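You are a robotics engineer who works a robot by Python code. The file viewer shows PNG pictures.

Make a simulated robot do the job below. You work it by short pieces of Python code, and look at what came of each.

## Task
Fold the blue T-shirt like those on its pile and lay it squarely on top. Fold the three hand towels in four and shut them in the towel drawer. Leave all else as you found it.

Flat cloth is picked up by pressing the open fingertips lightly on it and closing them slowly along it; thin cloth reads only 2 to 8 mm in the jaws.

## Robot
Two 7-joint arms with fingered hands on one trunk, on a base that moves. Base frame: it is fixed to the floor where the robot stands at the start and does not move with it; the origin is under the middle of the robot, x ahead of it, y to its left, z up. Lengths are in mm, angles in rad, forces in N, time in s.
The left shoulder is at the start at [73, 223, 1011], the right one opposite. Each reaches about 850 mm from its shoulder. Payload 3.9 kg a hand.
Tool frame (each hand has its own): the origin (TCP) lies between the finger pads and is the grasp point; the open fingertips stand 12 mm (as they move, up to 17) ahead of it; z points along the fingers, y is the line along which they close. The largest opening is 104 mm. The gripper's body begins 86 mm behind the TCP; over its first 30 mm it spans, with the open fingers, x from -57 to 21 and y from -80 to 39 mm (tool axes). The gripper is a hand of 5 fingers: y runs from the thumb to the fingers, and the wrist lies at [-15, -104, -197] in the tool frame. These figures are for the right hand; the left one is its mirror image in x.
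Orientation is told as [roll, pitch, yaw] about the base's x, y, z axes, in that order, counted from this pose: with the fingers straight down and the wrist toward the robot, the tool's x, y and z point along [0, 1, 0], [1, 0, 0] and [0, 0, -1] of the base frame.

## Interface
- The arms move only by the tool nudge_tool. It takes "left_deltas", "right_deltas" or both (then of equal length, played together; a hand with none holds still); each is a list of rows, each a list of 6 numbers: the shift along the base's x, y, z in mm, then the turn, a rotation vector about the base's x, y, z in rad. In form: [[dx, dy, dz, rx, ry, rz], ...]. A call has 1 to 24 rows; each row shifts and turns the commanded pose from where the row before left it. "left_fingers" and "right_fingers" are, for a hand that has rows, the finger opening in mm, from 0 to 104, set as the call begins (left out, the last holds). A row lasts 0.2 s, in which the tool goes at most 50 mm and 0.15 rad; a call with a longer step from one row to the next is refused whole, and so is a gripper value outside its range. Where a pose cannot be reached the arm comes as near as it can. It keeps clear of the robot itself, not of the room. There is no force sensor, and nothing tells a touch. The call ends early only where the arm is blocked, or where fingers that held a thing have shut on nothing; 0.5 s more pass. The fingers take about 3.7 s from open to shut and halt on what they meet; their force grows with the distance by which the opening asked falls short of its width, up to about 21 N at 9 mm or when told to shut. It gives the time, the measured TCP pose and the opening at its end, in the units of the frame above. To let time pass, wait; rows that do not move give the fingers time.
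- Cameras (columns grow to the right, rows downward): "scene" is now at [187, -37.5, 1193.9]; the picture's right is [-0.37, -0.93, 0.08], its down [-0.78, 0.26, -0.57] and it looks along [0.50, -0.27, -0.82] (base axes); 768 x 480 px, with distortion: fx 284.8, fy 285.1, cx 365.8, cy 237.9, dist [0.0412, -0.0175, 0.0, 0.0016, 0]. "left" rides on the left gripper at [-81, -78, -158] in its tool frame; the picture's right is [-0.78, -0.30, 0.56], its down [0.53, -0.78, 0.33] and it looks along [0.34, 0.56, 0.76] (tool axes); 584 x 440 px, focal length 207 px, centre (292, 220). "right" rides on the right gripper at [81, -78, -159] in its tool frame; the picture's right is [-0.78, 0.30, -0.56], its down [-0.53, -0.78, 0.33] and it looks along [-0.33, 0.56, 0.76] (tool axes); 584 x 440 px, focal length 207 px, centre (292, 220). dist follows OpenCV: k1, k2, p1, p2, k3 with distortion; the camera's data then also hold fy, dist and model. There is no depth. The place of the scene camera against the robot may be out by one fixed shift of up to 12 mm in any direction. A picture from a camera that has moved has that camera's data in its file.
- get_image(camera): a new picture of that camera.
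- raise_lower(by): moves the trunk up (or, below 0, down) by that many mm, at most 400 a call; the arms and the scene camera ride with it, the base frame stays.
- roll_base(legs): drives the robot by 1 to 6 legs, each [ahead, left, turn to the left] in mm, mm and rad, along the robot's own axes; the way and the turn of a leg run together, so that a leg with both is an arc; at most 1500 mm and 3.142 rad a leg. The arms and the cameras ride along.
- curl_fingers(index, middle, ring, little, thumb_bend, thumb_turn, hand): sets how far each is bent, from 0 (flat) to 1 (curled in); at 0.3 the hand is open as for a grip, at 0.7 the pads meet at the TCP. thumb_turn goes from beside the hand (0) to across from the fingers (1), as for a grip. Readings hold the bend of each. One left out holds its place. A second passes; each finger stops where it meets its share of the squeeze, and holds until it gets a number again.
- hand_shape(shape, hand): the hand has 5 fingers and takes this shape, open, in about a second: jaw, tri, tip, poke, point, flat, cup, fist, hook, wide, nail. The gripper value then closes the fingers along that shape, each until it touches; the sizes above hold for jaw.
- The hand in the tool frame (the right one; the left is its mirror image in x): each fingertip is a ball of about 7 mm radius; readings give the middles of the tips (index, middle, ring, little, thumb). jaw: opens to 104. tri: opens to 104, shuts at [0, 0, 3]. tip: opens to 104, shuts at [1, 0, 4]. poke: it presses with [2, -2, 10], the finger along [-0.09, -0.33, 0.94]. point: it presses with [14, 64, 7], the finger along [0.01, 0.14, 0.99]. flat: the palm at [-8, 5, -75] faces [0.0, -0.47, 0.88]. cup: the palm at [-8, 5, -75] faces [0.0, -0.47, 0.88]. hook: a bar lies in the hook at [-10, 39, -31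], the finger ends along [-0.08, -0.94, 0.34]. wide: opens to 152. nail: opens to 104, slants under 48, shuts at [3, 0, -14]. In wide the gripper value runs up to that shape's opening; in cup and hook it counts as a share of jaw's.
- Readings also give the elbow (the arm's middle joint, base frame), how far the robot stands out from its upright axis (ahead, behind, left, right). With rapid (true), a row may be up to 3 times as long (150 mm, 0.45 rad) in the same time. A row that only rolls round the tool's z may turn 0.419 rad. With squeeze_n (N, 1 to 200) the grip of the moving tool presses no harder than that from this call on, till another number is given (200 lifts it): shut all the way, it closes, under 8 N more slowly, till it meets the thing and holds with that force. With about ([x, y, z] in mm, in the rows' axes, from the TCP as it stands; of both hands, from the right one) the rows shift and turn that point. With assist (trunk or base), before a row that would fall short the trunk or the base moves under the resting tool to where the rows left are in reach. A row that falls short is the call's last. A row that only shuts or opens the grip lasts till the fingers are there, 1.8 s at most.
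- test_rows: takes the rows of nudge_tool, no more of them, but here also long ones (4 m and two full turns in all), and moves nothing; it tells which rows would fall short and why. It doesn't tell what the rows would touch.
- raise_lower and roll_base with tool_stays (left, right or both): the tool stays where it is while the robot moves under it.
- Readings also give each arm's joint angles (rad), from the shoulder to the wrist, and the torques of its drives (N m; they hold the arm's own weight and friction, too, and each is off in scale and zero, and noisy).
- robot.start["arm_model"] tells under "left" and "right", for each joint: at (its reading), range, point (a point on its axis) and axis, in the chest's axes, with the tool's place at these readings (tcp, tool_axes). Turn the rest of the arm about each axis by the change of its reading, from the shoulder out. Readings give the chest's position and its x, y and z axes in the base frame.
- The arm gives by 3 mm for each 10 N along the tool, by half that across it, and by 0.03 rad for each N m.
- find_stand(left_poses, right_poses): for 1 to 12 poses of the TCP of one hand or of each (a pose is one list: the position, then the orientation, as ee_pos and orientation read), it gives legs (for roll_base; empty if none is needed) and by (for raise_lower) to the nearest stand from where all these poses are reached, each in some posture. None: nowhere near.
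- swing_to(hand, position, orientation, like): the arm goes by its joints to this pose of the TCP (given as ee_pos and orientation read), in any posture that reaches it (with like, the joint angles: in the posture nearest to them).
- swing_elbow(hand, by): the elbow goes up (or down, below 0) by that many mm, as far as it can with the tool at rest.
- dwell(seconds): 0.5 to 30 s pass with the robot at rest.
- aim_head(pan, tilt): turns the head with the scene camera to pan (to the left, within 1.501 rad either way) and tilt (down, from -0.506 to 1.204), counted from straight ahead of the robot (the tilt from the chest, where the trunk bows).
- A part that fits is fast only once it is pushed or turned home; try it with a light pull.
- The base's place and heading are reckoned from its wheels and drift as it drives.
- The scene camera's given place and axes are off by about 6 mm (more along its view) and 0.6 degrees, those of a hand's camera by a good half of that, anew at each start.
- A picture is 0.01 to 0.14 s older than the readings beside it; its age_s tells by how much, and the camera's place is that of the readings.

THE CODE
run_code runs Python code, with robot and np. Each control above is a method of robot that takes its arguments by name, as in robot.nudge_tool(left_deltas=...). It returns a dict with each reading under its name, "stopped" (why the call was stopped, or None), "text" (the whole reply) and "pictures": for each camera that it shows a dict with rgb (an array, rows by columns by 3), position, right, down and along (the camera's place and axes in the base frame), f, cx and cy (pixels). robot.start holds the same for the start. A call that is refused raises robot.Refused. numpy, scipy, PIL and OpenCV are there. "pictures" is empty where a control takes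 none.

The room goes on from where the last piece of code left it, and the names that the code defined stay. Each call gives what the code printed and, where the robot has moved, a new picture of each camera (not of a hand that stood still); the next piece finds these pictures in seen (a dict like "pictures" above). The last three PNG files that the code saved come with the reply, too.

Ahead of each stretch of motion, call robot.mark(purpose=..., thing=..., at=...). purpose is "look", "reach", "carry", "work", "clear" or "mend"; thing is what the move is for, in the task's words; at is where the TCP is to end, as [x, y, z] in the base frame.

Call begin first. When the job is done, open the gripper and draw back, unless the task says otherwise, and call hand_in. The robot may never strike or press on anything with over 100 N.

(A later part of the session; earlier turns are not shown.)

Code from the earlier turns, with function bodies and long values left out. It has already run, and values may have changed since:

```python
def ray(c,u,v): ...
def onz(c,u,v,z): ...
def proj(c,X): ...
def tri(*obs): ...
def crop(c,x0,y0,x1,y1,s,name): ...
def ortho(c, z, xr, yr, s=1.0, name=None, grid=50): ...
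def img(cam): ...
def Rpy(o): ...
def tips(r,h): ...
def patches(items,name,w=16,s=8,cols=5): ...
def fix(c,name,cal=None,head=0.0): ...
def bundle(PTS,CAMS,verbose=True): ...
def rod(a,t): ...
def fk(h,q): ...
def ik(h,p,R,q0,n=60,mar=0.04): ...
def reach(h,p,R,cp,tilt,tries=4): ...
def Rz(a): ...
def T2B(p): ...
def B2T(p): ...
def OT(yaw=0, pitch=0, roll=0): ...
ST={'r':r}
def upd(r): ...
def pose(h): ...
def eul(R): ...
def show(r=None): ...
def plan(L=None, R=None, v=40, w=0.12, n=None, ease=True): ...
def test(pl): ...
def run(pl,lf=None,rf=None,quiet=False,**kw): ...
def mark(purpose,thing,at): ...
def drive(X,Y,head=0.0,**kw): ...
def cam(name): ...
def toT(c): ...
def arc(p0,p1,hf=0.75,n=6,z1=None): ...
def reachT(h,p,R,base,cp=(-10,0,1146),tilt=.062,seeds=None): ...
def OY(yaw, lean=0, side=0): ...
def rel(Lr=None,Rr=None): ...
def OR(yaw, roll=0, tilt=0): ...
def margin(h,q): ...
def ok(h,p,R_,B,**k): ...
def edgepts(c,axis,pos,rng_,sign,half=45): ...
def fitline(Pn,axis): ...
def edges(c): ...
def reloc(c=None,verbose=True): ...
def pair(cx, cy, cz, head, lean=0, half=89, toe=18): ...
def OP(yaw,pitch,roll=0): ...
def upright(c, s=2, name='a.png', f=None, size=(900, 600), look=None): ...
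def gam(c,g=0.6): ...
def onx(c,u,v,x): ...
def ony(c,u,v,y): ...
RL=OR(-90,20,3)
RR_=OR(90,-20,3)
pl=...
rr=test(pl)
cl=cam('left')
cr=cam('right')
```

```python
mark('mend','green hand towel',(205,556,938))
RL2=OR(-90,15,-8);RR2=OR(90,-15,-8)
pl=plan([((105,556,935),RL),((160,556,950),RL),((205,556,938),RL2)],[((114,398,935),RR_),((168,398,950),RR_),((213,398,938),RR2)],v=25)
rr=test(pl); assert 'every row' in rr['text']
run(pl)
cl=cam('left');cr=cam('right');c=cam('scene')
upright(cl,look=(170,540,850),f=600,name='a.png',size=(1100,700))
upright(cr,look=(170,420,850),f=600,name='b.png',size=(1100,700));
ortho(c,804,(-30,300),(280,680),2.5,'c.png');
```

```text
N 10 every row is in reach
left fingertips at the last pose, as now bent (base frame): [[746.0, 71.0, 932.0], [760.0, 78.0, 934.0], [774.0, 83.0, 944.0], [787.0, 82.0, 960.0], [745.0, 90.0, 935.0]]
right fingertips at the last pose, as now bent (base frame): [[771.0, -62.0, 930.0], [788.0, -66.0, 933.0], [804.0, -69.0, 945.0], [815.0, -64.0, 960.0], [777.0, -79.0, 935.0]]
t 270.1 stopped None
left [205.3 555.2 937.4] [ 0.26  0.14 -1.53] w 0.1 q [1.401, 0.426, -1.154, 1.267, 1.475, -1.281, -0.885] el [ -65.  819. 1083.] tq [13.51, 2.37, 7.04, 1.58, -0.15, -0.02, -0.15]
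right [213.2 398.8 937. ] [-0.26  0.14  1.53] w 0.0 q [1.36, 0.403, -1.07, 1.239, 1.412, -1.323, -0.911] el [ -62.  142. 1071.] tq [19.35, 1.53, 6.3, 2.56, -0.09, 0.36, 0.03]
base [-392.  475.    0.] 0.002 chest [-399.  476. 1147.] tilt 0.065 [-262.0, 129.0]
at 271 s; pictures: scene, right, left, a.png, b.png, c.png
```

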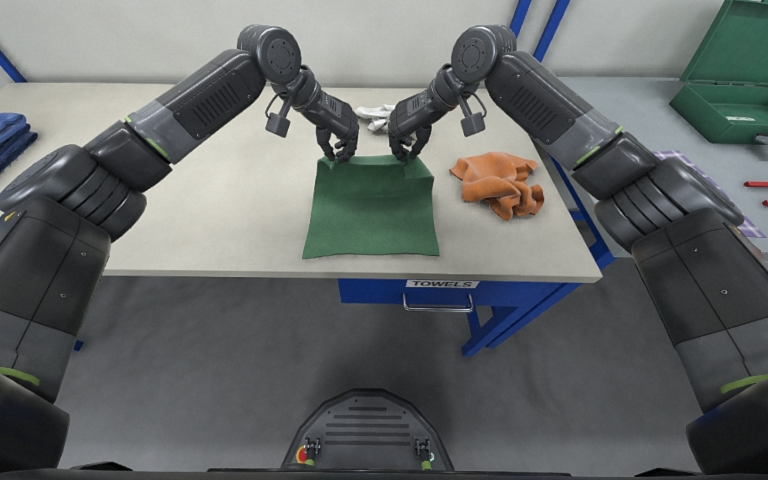

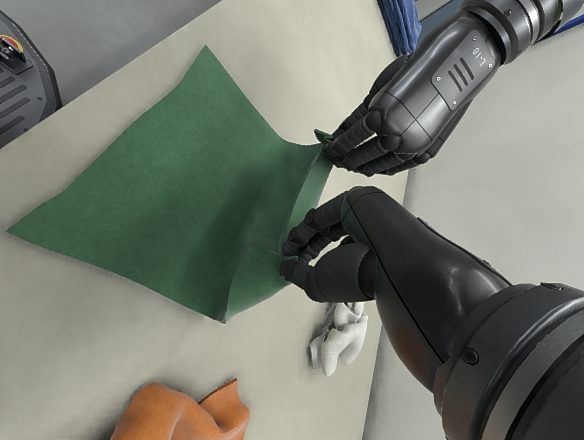

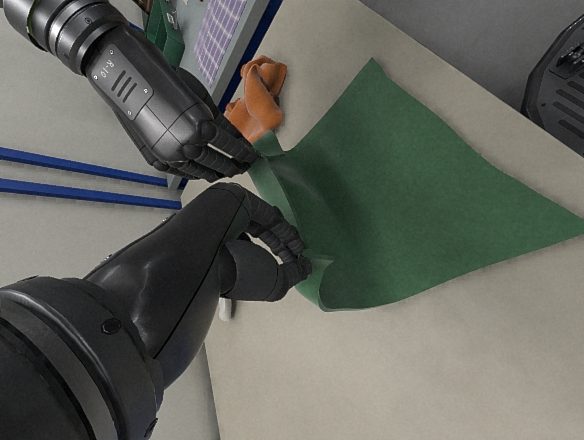

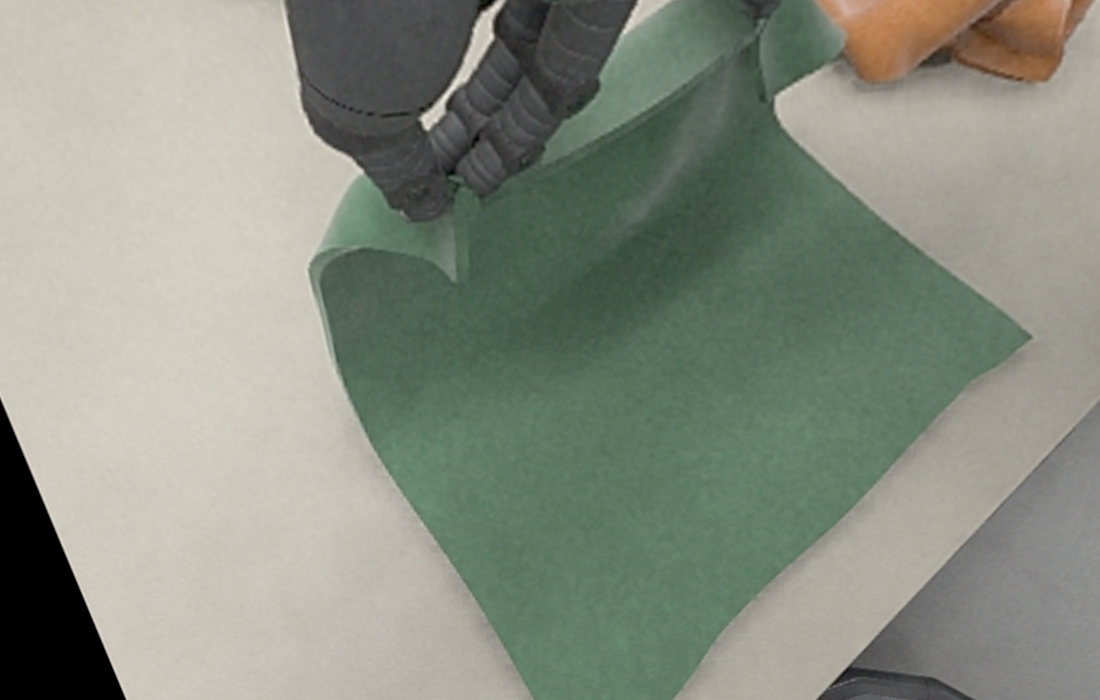

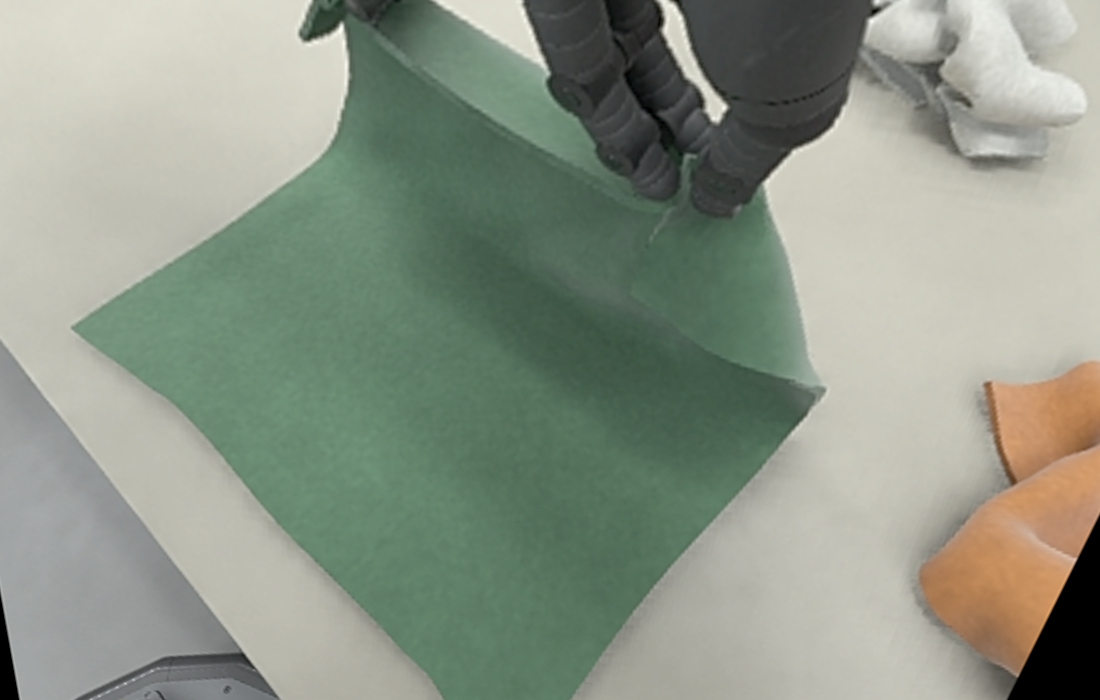

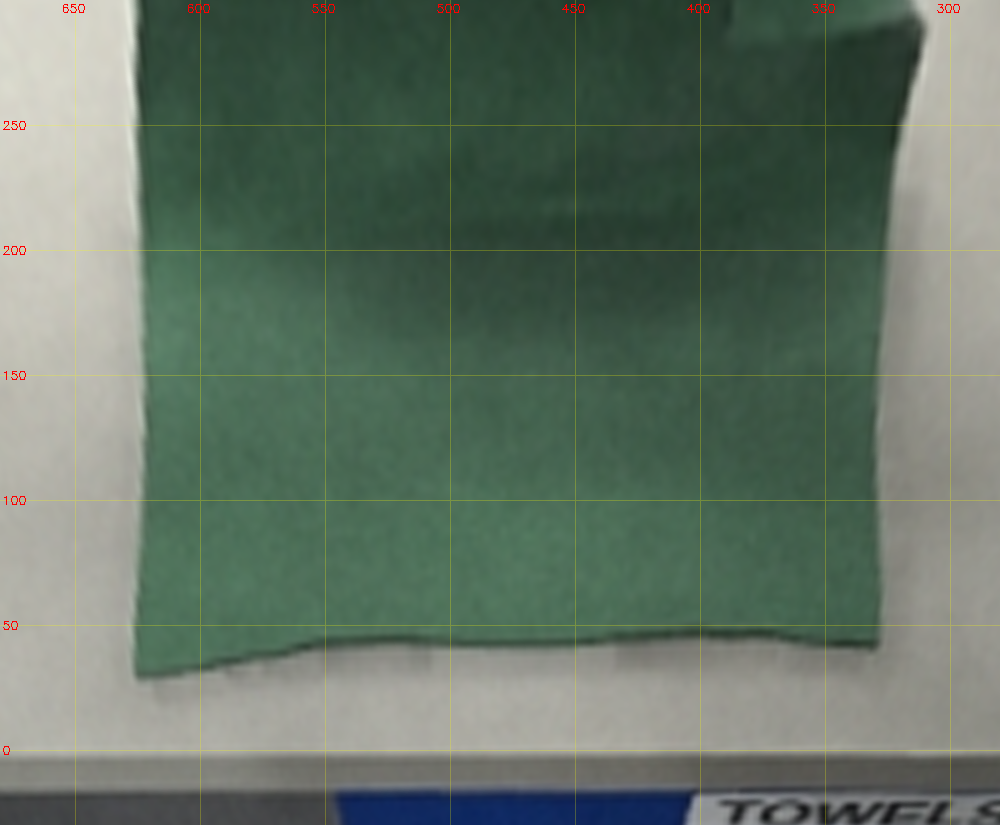

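```python
mark('mend','green hand towel',(52,558,842))
RL3=OR(-90,15,-22);RR3=OR(90,-15,-22)
pl=plan([((150,556,932),RL2),((95,557,900),OR(-90,15,-16)),((60,558,862),RL3),((52,558,842),RL3)],[((158,398,932),RR2),((103,398,900),OR(90,-15,-16)),((68,398,862),RR3),((60,398,842),RR3)],v=22)
rr=test(pl); assert 'every row' in rr['text']
run(pl)
cl=cam('left');cr=cam('right');c=cam('scene')
upright(cl,look=(80,560,820),f=800,name='a.png',size=(1100,700))
upright(cr,look=(80,400,820),f=800,name='b.png',size=(1100,700));
ortho(c,815,(-30,300),(280,680),2.5,'c.png');
```

```text
N 11 every row is in reach
left fingertips at the last pose, as now bent (base frame): [[594.0, 54.0, 834.0], [608.0, 62.0, 837.0], [622.0, 65.0, 848.0], [635.0, 61.0, 863.0], [593.0, 72.0, 842.0]]
right fingertips at the last pose, as now bent (base frame): [[620.0, -86.0, 833.0], [637.0, -90.0, 837.0], [653.0, -91.0, 850.0], [663.0, -83.0, 864.0], [625.0, -102.0, 842.0]]
t 273.3 stopped None
left [ 51.4 556.5 843.2] [ 0.29  0.36 -1.47] w 0.0 q [1.258, 0.588, -1.386, 1.916, 1.089, -1.311, -0.309] el [-100.  866. 1044.] tq [10.35, 4.68, 6.64, 1.34, -0.59, -1.13, -0.23]
right [ 59.5 399.4 843.7] [-0.28  0.36  1.47] w 0.0 q [1.197, 0.565, -1.299, 1.885, 1.072, -1.363, -0.349] el [ -98.   95. 1029.] tq [14.43, 3.41, 6.23, 1.6, -0.71, -0.73, -0.09]
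base [-392.  475.    0.] 0.002 chest [-401.  476. 1146.] tilt 0.064 [-262.0, 129.0]
at 273 s; pictures: scene, right, left, a.png, b.png, c.png
```

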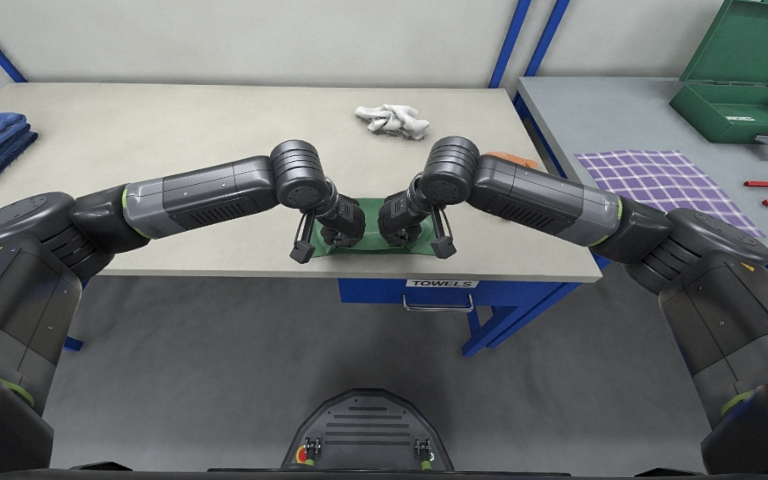

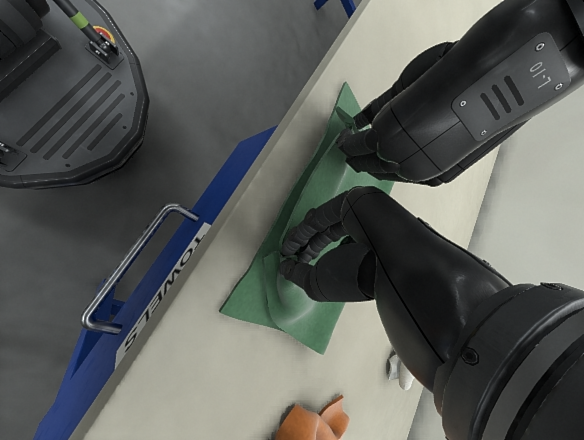

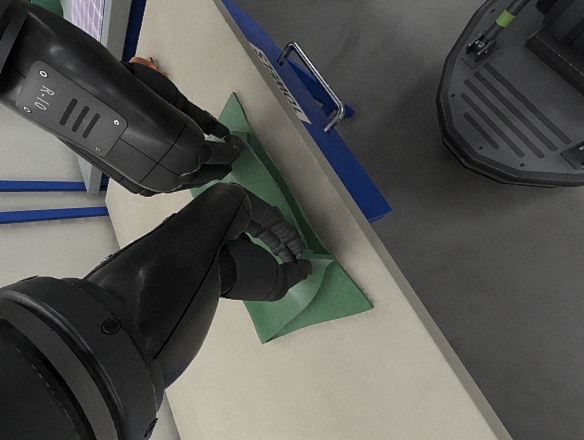

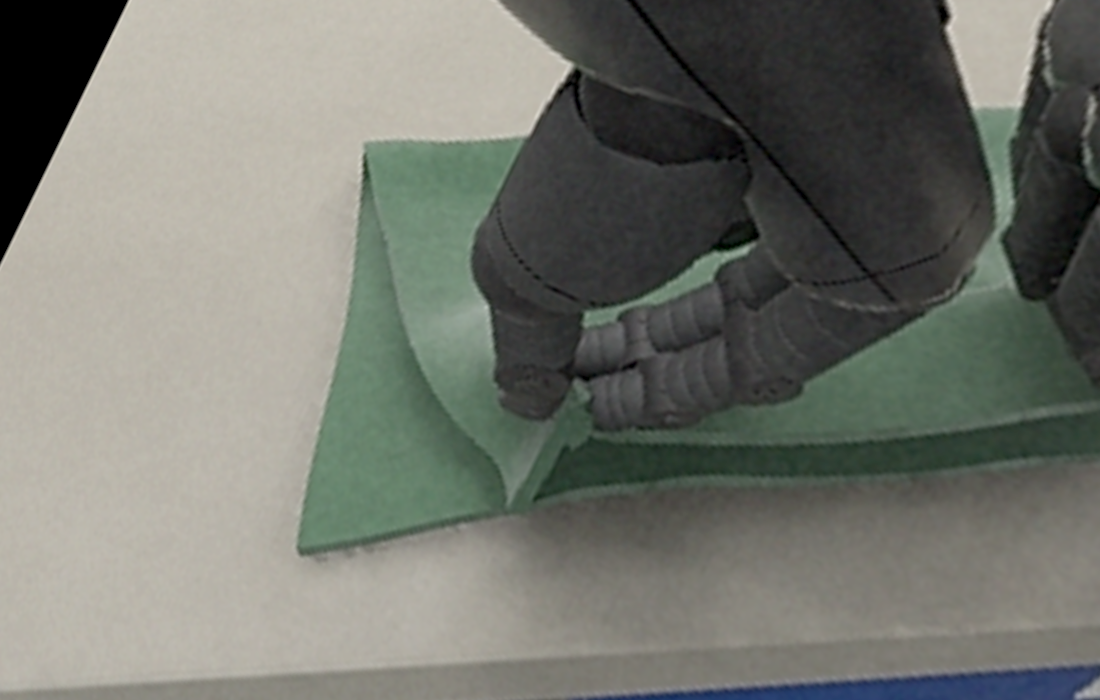

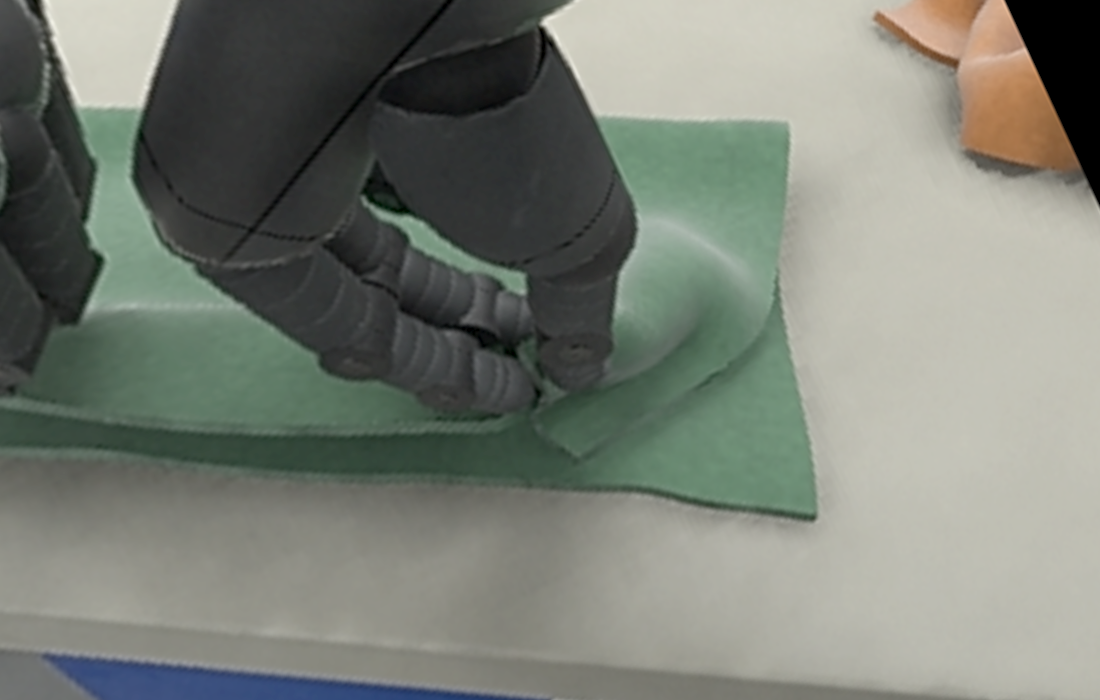

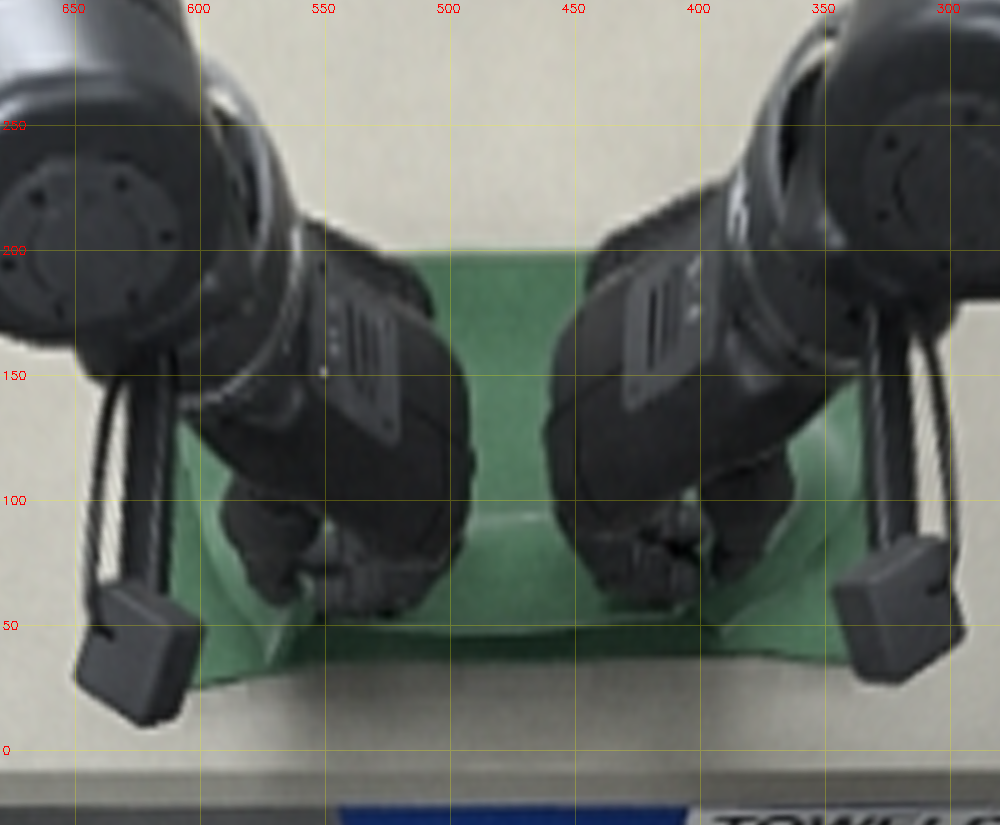

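```python
mark('clear','green hand towel',(50,585,870))
pl=plan([((50,562,852),RL3),((50,570,856),RL3),((50,590,872),RL3)],[((58,394,852),RR3),((58,386,856),RR3),((58,366,872),RR3)],v=6)
run(pl,lf=55,rf=55)
cl=cam('left');cr=cam('right');c=cam('scene')
upright(cl,look=(80,560,820),f=800,name='a.png',size=(1100,700))
upright(cr,look=(80,400,820),f=800,name='b.png',size=(1100,700));
```

```text
t 275.4 stopped None
left [ 49.6 592.5 871.2] [ 0.28  0.38 -1.47] w 53.7 q [1.3, 0.682, -1.34, 1.969, 1.18, -1.354, -0.363] el [-111.  892. 1062.] tq [10.07, 1.87, 7.88, 1.53, 0.0, 0.23, -0.16]
right [ 58.4 363.7 871. ] [-0.28  0.39  1.46] w 54.8 q [1.237, 0.653, -1.257, 1.939, 1.143, -1.415, -0.384] el [-108.   71. 1045.] tq [15.01, 0.59, 6.93, 2.5, 0.01, 0.36, 0.02]
base [-392.  475.    0.] 0.002 chest [-401.  476. 1146.] tilt 0.064 [-262.0, 129.0]
at 275 s; pictures: scene, right, left, a.png, b.png
```

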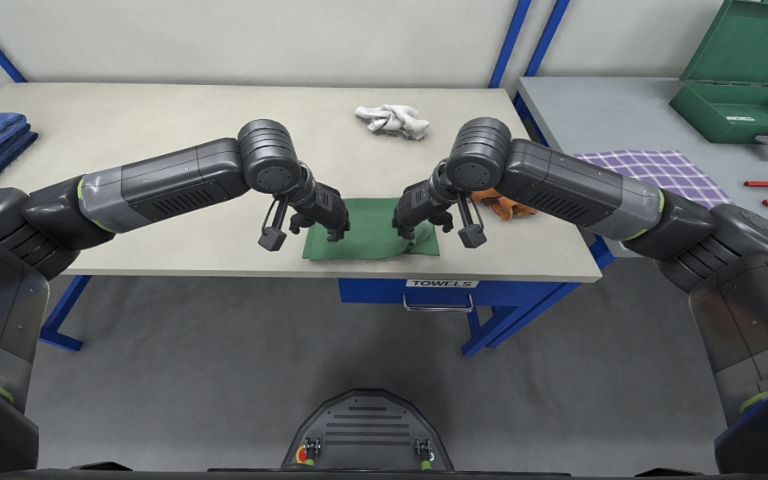

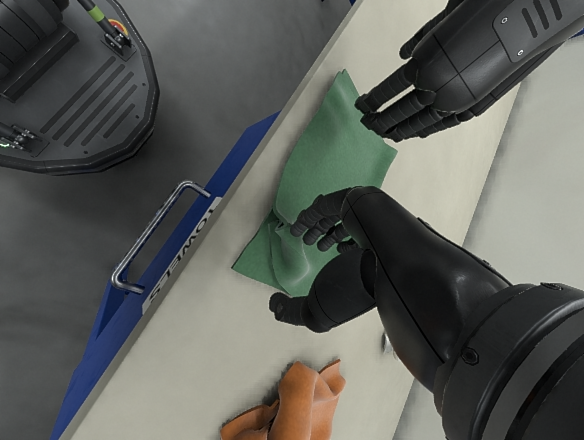

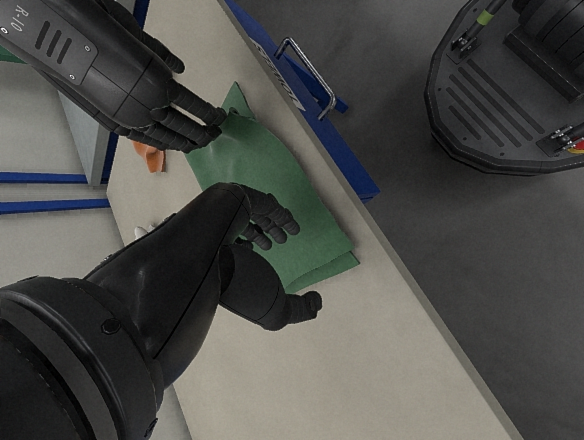

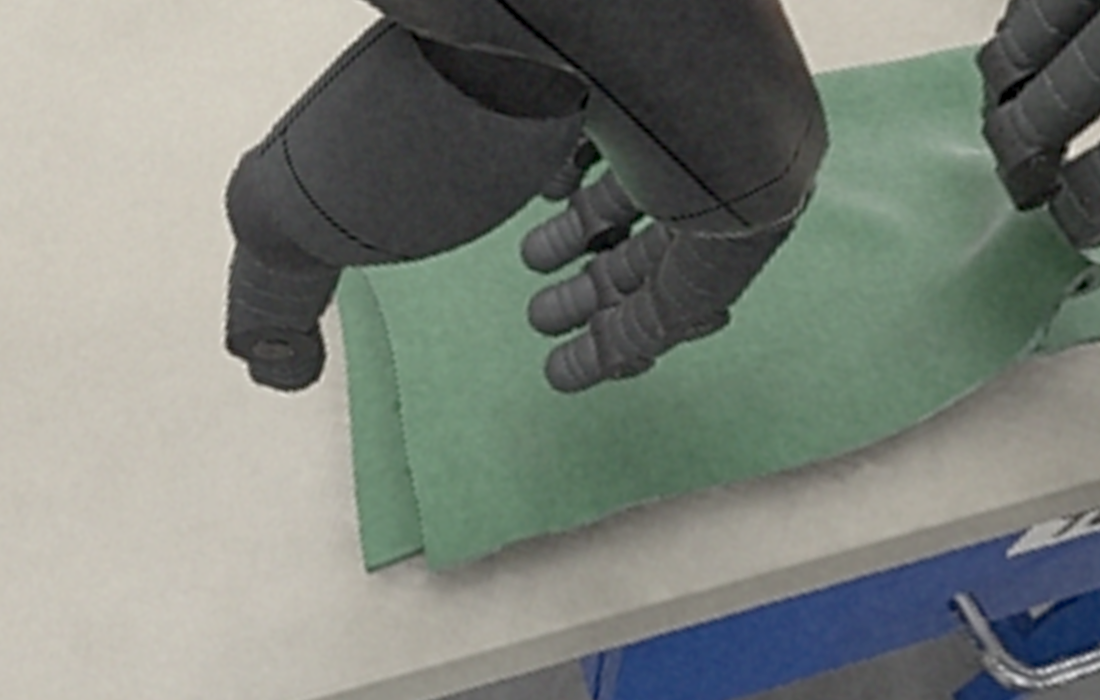

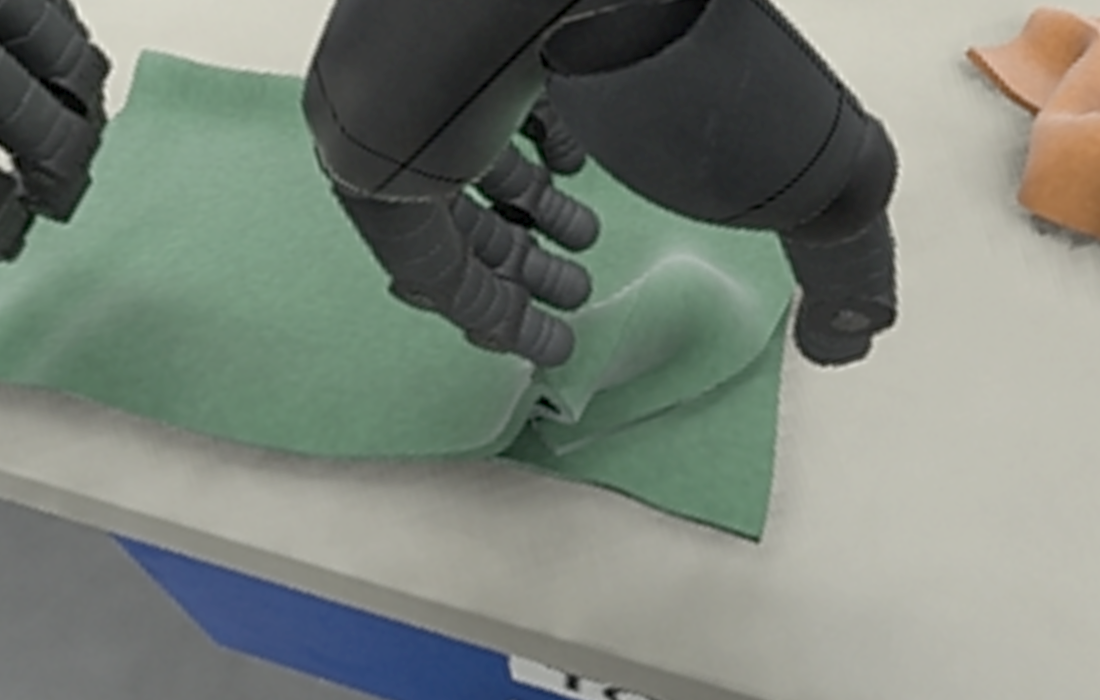

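```python
crop(gam(cr,0.8),225,190,325,300,9,'a.png')
crop(gam(cl,0.6),200,70,300,170,9,'b.png')
crop(c,385,195,455,265,12,'c.png')
```

```text
at 275 s; pictures: a.png, b.png, c.png
```

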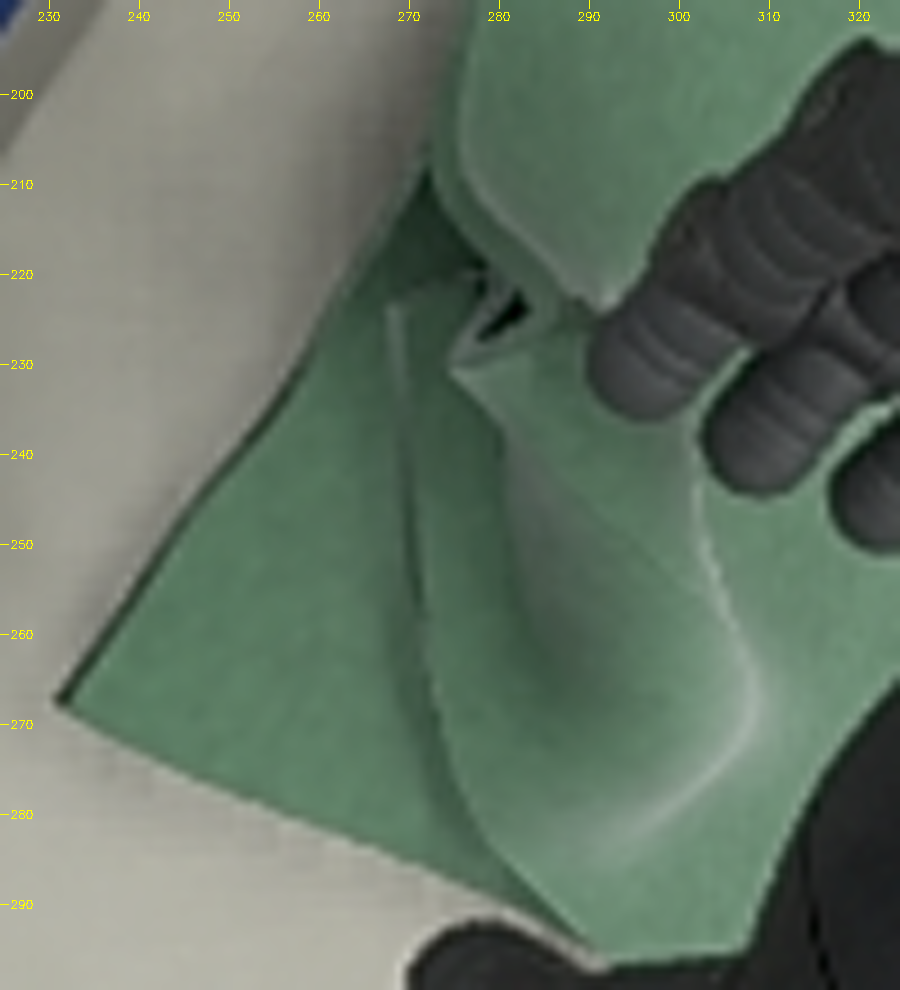

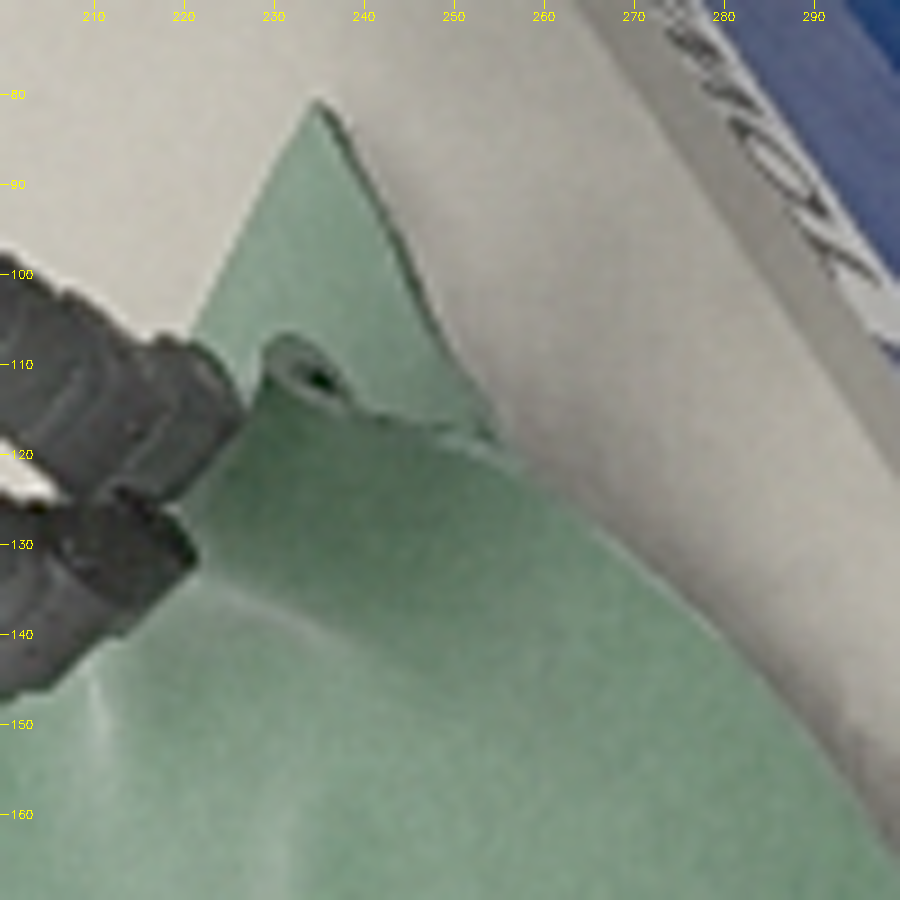

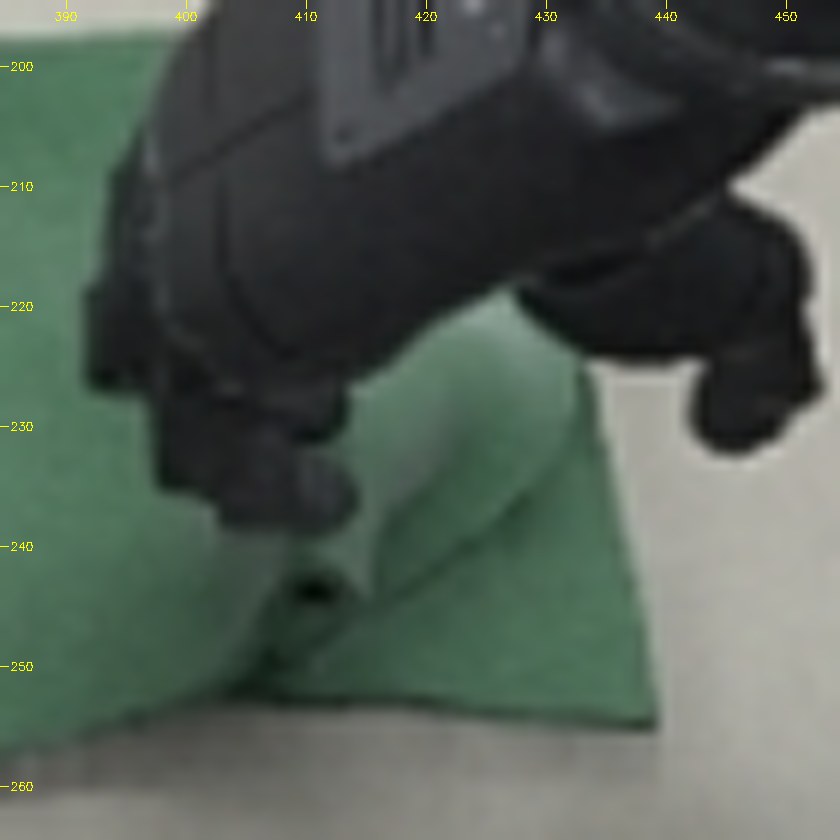

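```python
print(tri((cr,275,231),(c,415.3,244.5)),tri((cr,275,231),(cl,229.5,108)))
print(tri((cr,291,223),(c,408.5,238.5)))
print(tri((cr,308,268),(c,426,220)))
print('corner',onz(cr,268,223,809),'edge',onz(cr,272,260,809),onz(cr,279,284,809),onz(cr,290,295,809),'bottom',onz(cr,231.5,267.5,804))
print(tri((cr,279,284),(c,431,231.5)))
print('left corners',onz(cl,360,263,804),onz(cl,352,251,806))
print([B2T(t).round() for t in tips(ST['r'],'right')])
ortho(c,810,(-30,260),(280,680),2.5,'c.png');
```

```text
(array([ 49.4, 383.3, 832.1]), [0.5, 0.5]) (array([ 51.8, 383.5, 833.4]), [2.2, 2.2])
(array([ 55.8, 398.5, 842.9]), [0.5, 0.5])
(array([ 79.9, 365.5, 873.3]), [1.9, 1.9])
corner [ 50.815 389.867 809.   ] edge [ 82.025 355.766 809.   ] [110.036 334.376 809.   ] [135.995 328.04  809.   ] bottom [ 43.237 327.185 804.   ]
(array([111.9, 335.3, 801.1]), [4.0, 4.0])
left corners [ 28.982 627.344 804.   ] [ 28.488 612.441 806.   ]
[array([ 57., 394., 854.]), array([ 74., 395., 857.]), array([ 88., 396., 865.]), array([101., 402., 878.]), array([ 54., 329., 882.])]
at 275 s; pictures: c.png
```

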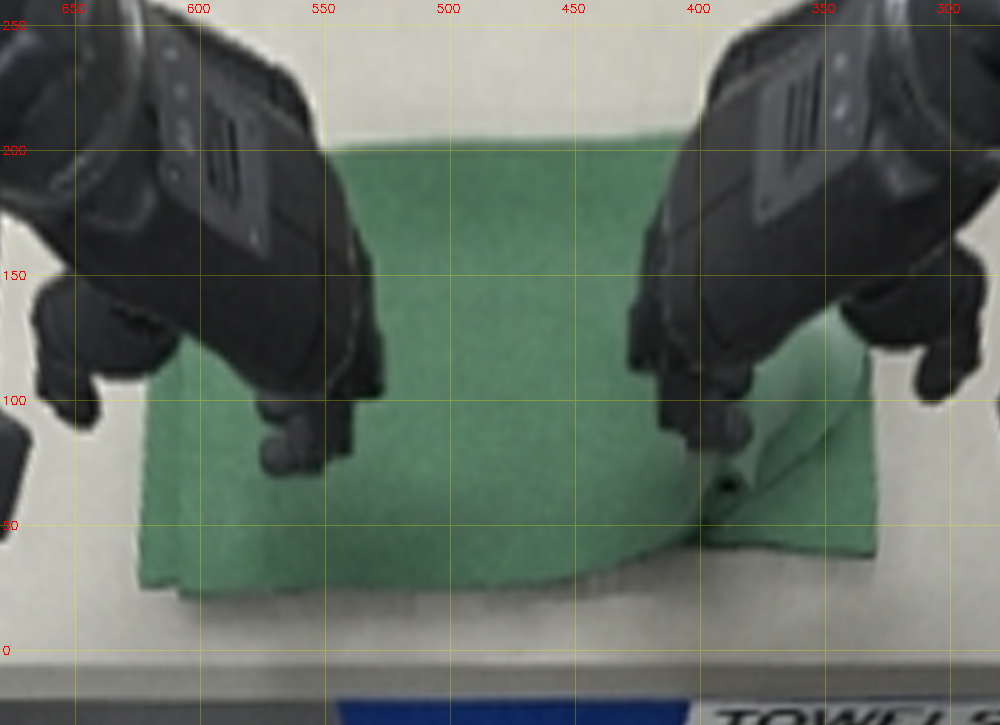

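```python
mark('mend','green hand towel',(76,374,826))
Rp=OR(62,-10,0)
pl=plan(None,[((70,372,868),OR(70,-12,-6)),((76,374,845),Rp),((76,374,826),Rp)],v=15)
rr=test(pl); assert 'every row' in rr['text']
run(pl,quiet=True)
run(rel(None,[[0,0,0]]*9),rf=0,quiet=True)
run(plan(None,[((74,372,855),Rp),((76,372,882),OR(62,-10,-12))],v=15))
cr=cam('right');c=cam('scene');cl=cam('left')
upright(cr,look=(80,380,840),f=800,name='a.png',size=(1100,700))
upright(cl,look=(80,380,840),f=1000,name='b.png',size=(900,600));
```

```text
N 8 every row is in reach
right fingertips at the last pose, as now bent (base frame): [[652.0, -81.0, 822.0], [668.0, -86.0, 824.0], [682.0, -91.0, 831.0], [696.0, -94.0, 845.0], [633.0, -149.0, 823.0]]
t 284.1 stopped None
left [ 49.8 592.5 871.1] [ 0.28  0.38 -1.47] w 53.7 q [1.3, 0.682, -1.34, 1.969, 1.178, -1.356, -0.363] el [-111.  892. 1062.] tq [10.22, 2.32, 7.53, 1.61, -0.12, 0.25, -0.13]
right [ 76.6 372.7 882. ] [-0.18  0.2   1.04] w 0.0 q [1.171, 0.656, -1.14, 1.906, 1.077, -1.377, 0.016] el [-115.   69. 1031.] tq [14.61, 0.64, 6.71, 2.19, -0.2, 0.5, 0.01]
base [-392.  475.    0.] 0.002 chest [-401.  476. 1146.] tilt 0.064 [-262.0, 129.0]
at 284 s; pictures: scene, right, a.png, b.png
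```

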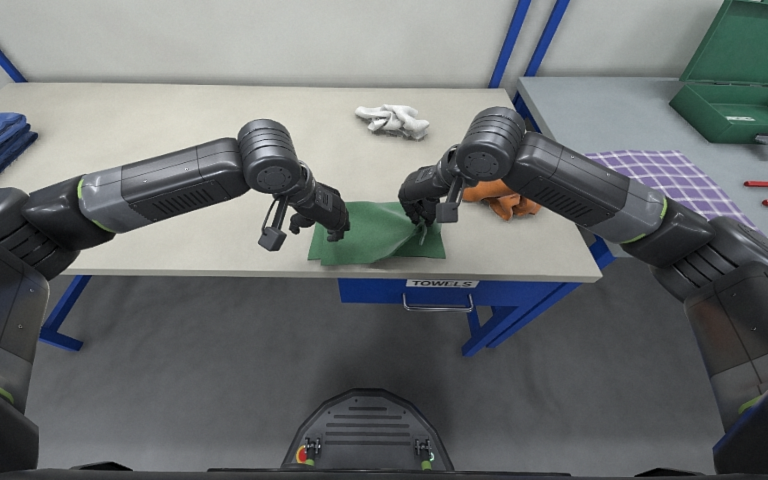

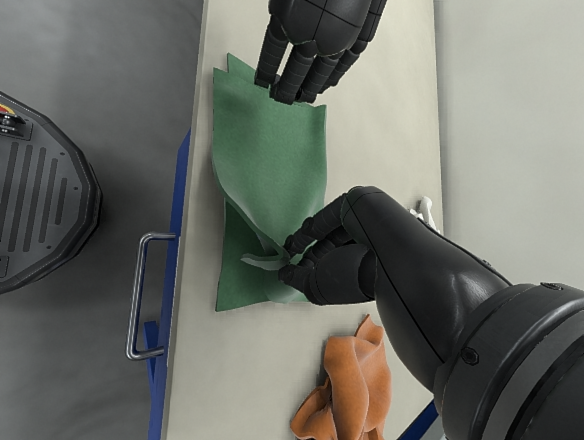

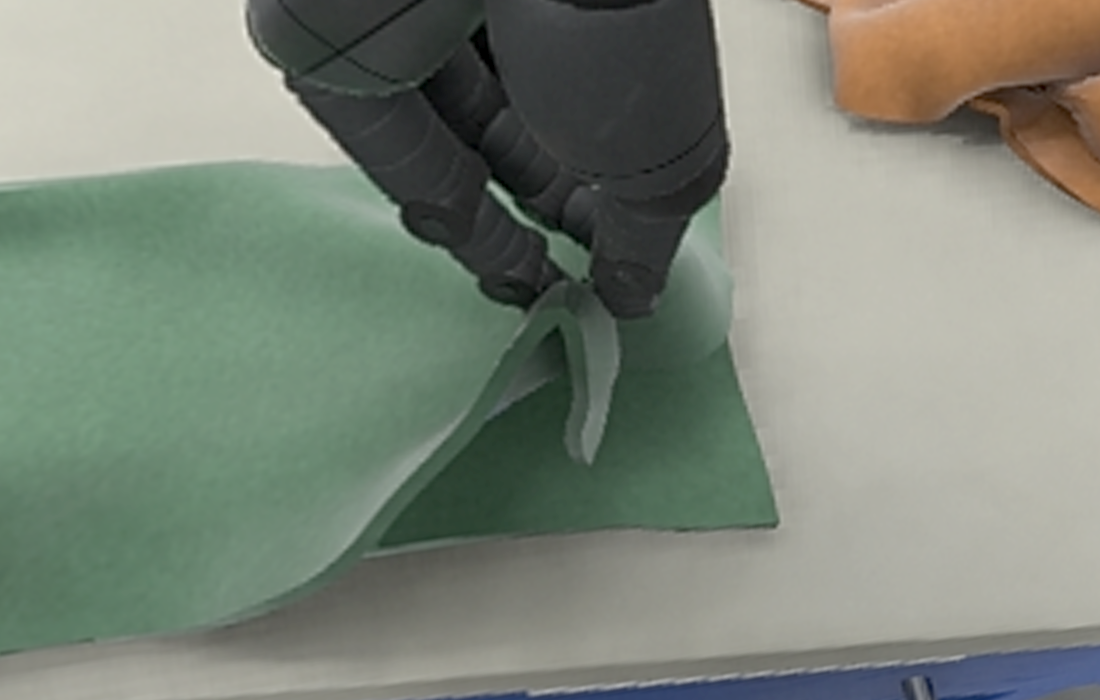

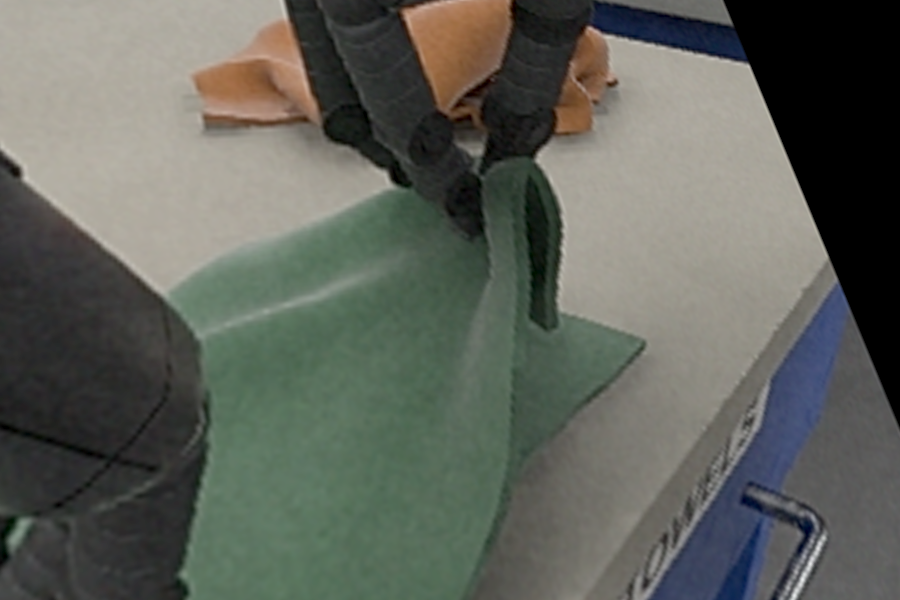

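```python
mark('clear','green hand towel',(70,300,930))
Rq=OR(66,-10,-28)
run(plan(None,[((80,376,880),Rq)],v=15,w=0.1),quiet=True)
run(plan(None,[((80,375,882),Rq),((78,368,892),Rq),((70,345,915),Rq)],n=9),rf=55)
cr=cam('right');c=cam('scene');cl=cam('left')
upright(cr,look=(80,400,810),f=800,name='a.png',size=(1100,700))
ortho(c,810,(-30,260),(280,680),2.5,'c.png');
```

```text
t 287.6 stopped None
left [ 50.  592.6 871.1] [ 0.28  0.38 -1.47] w 53.7 q [1.297, 0.682, -1.342, 1.967, 1.176, -1.353, -0.365] el [-112.  892. 1063.] tq [10.03, 1.34, 7.29, 1.66, -0.08, 0.36, -0.12]
right [ 70.4 345.  914.9] [-0.2   0.48  1.06] w 54.8 q [1.33, 0.574, -1.203, 1.808, 1.189, -1.66, -0.03] el [ -87.   92. 1068.] tq [16.3, 0.81, 6.94, 1.62, -0.06, 0.2, 0.09]
base [-392.  475.    0.] 0.002 chest [-401.  476. 1148.] tilt 0.063 [-262.0, 129.0]
at 288 s; pictures: scene, right, a.png, c.png
```

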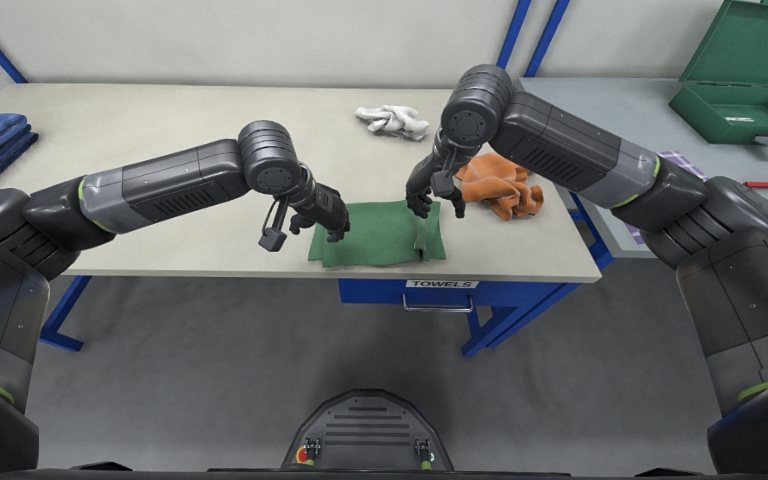

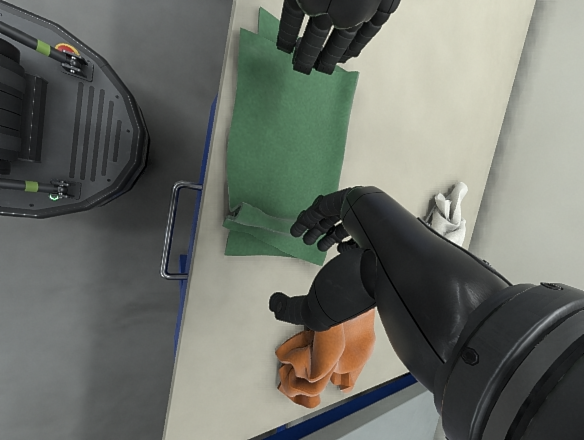

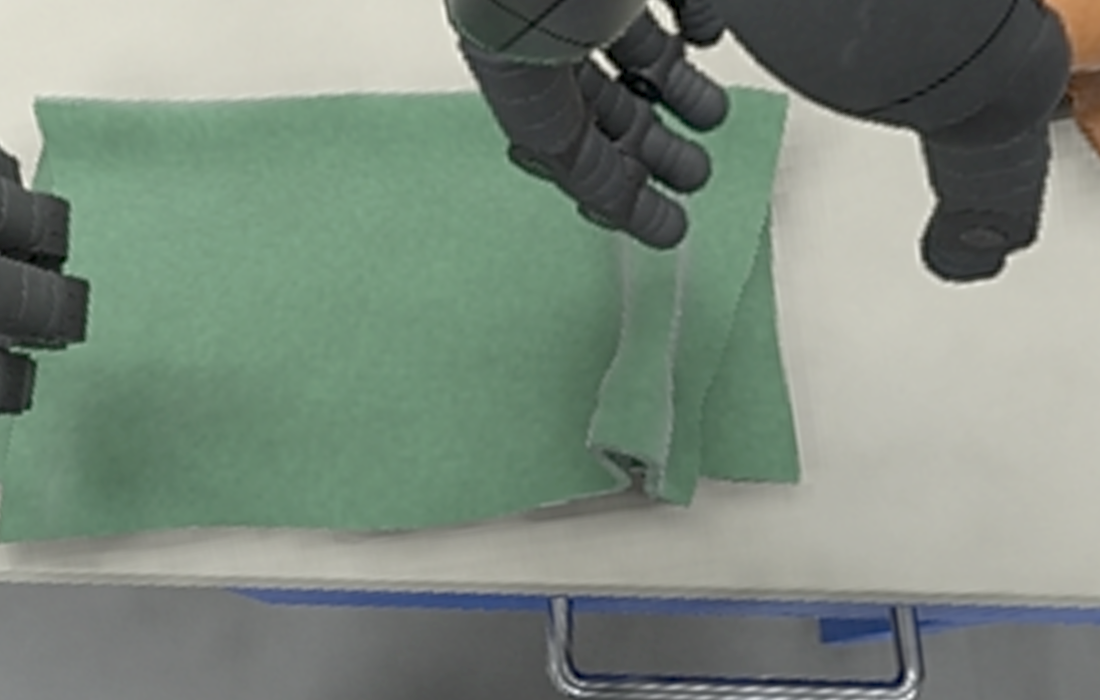

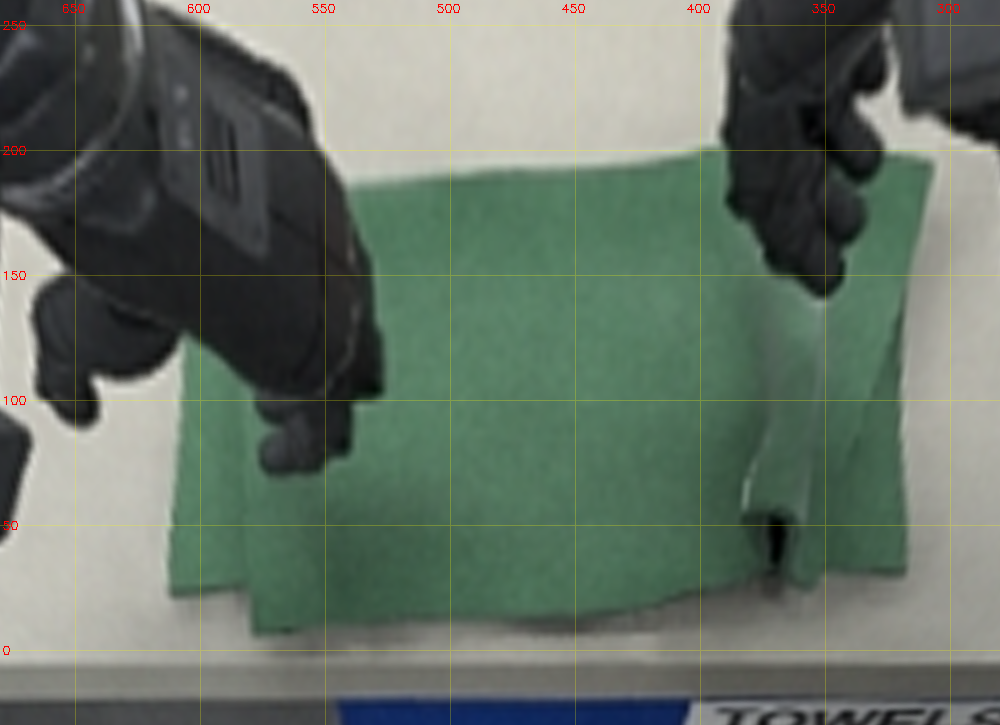

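```python
ortho(cl,805,(-30,220),(450,680),4,'a.png',grid=25);ortho(cr,805,(-30,220),(280,510),4,'b.png',grid=25);
```

```text
at 288 s; pictures: a.png, b.png
```

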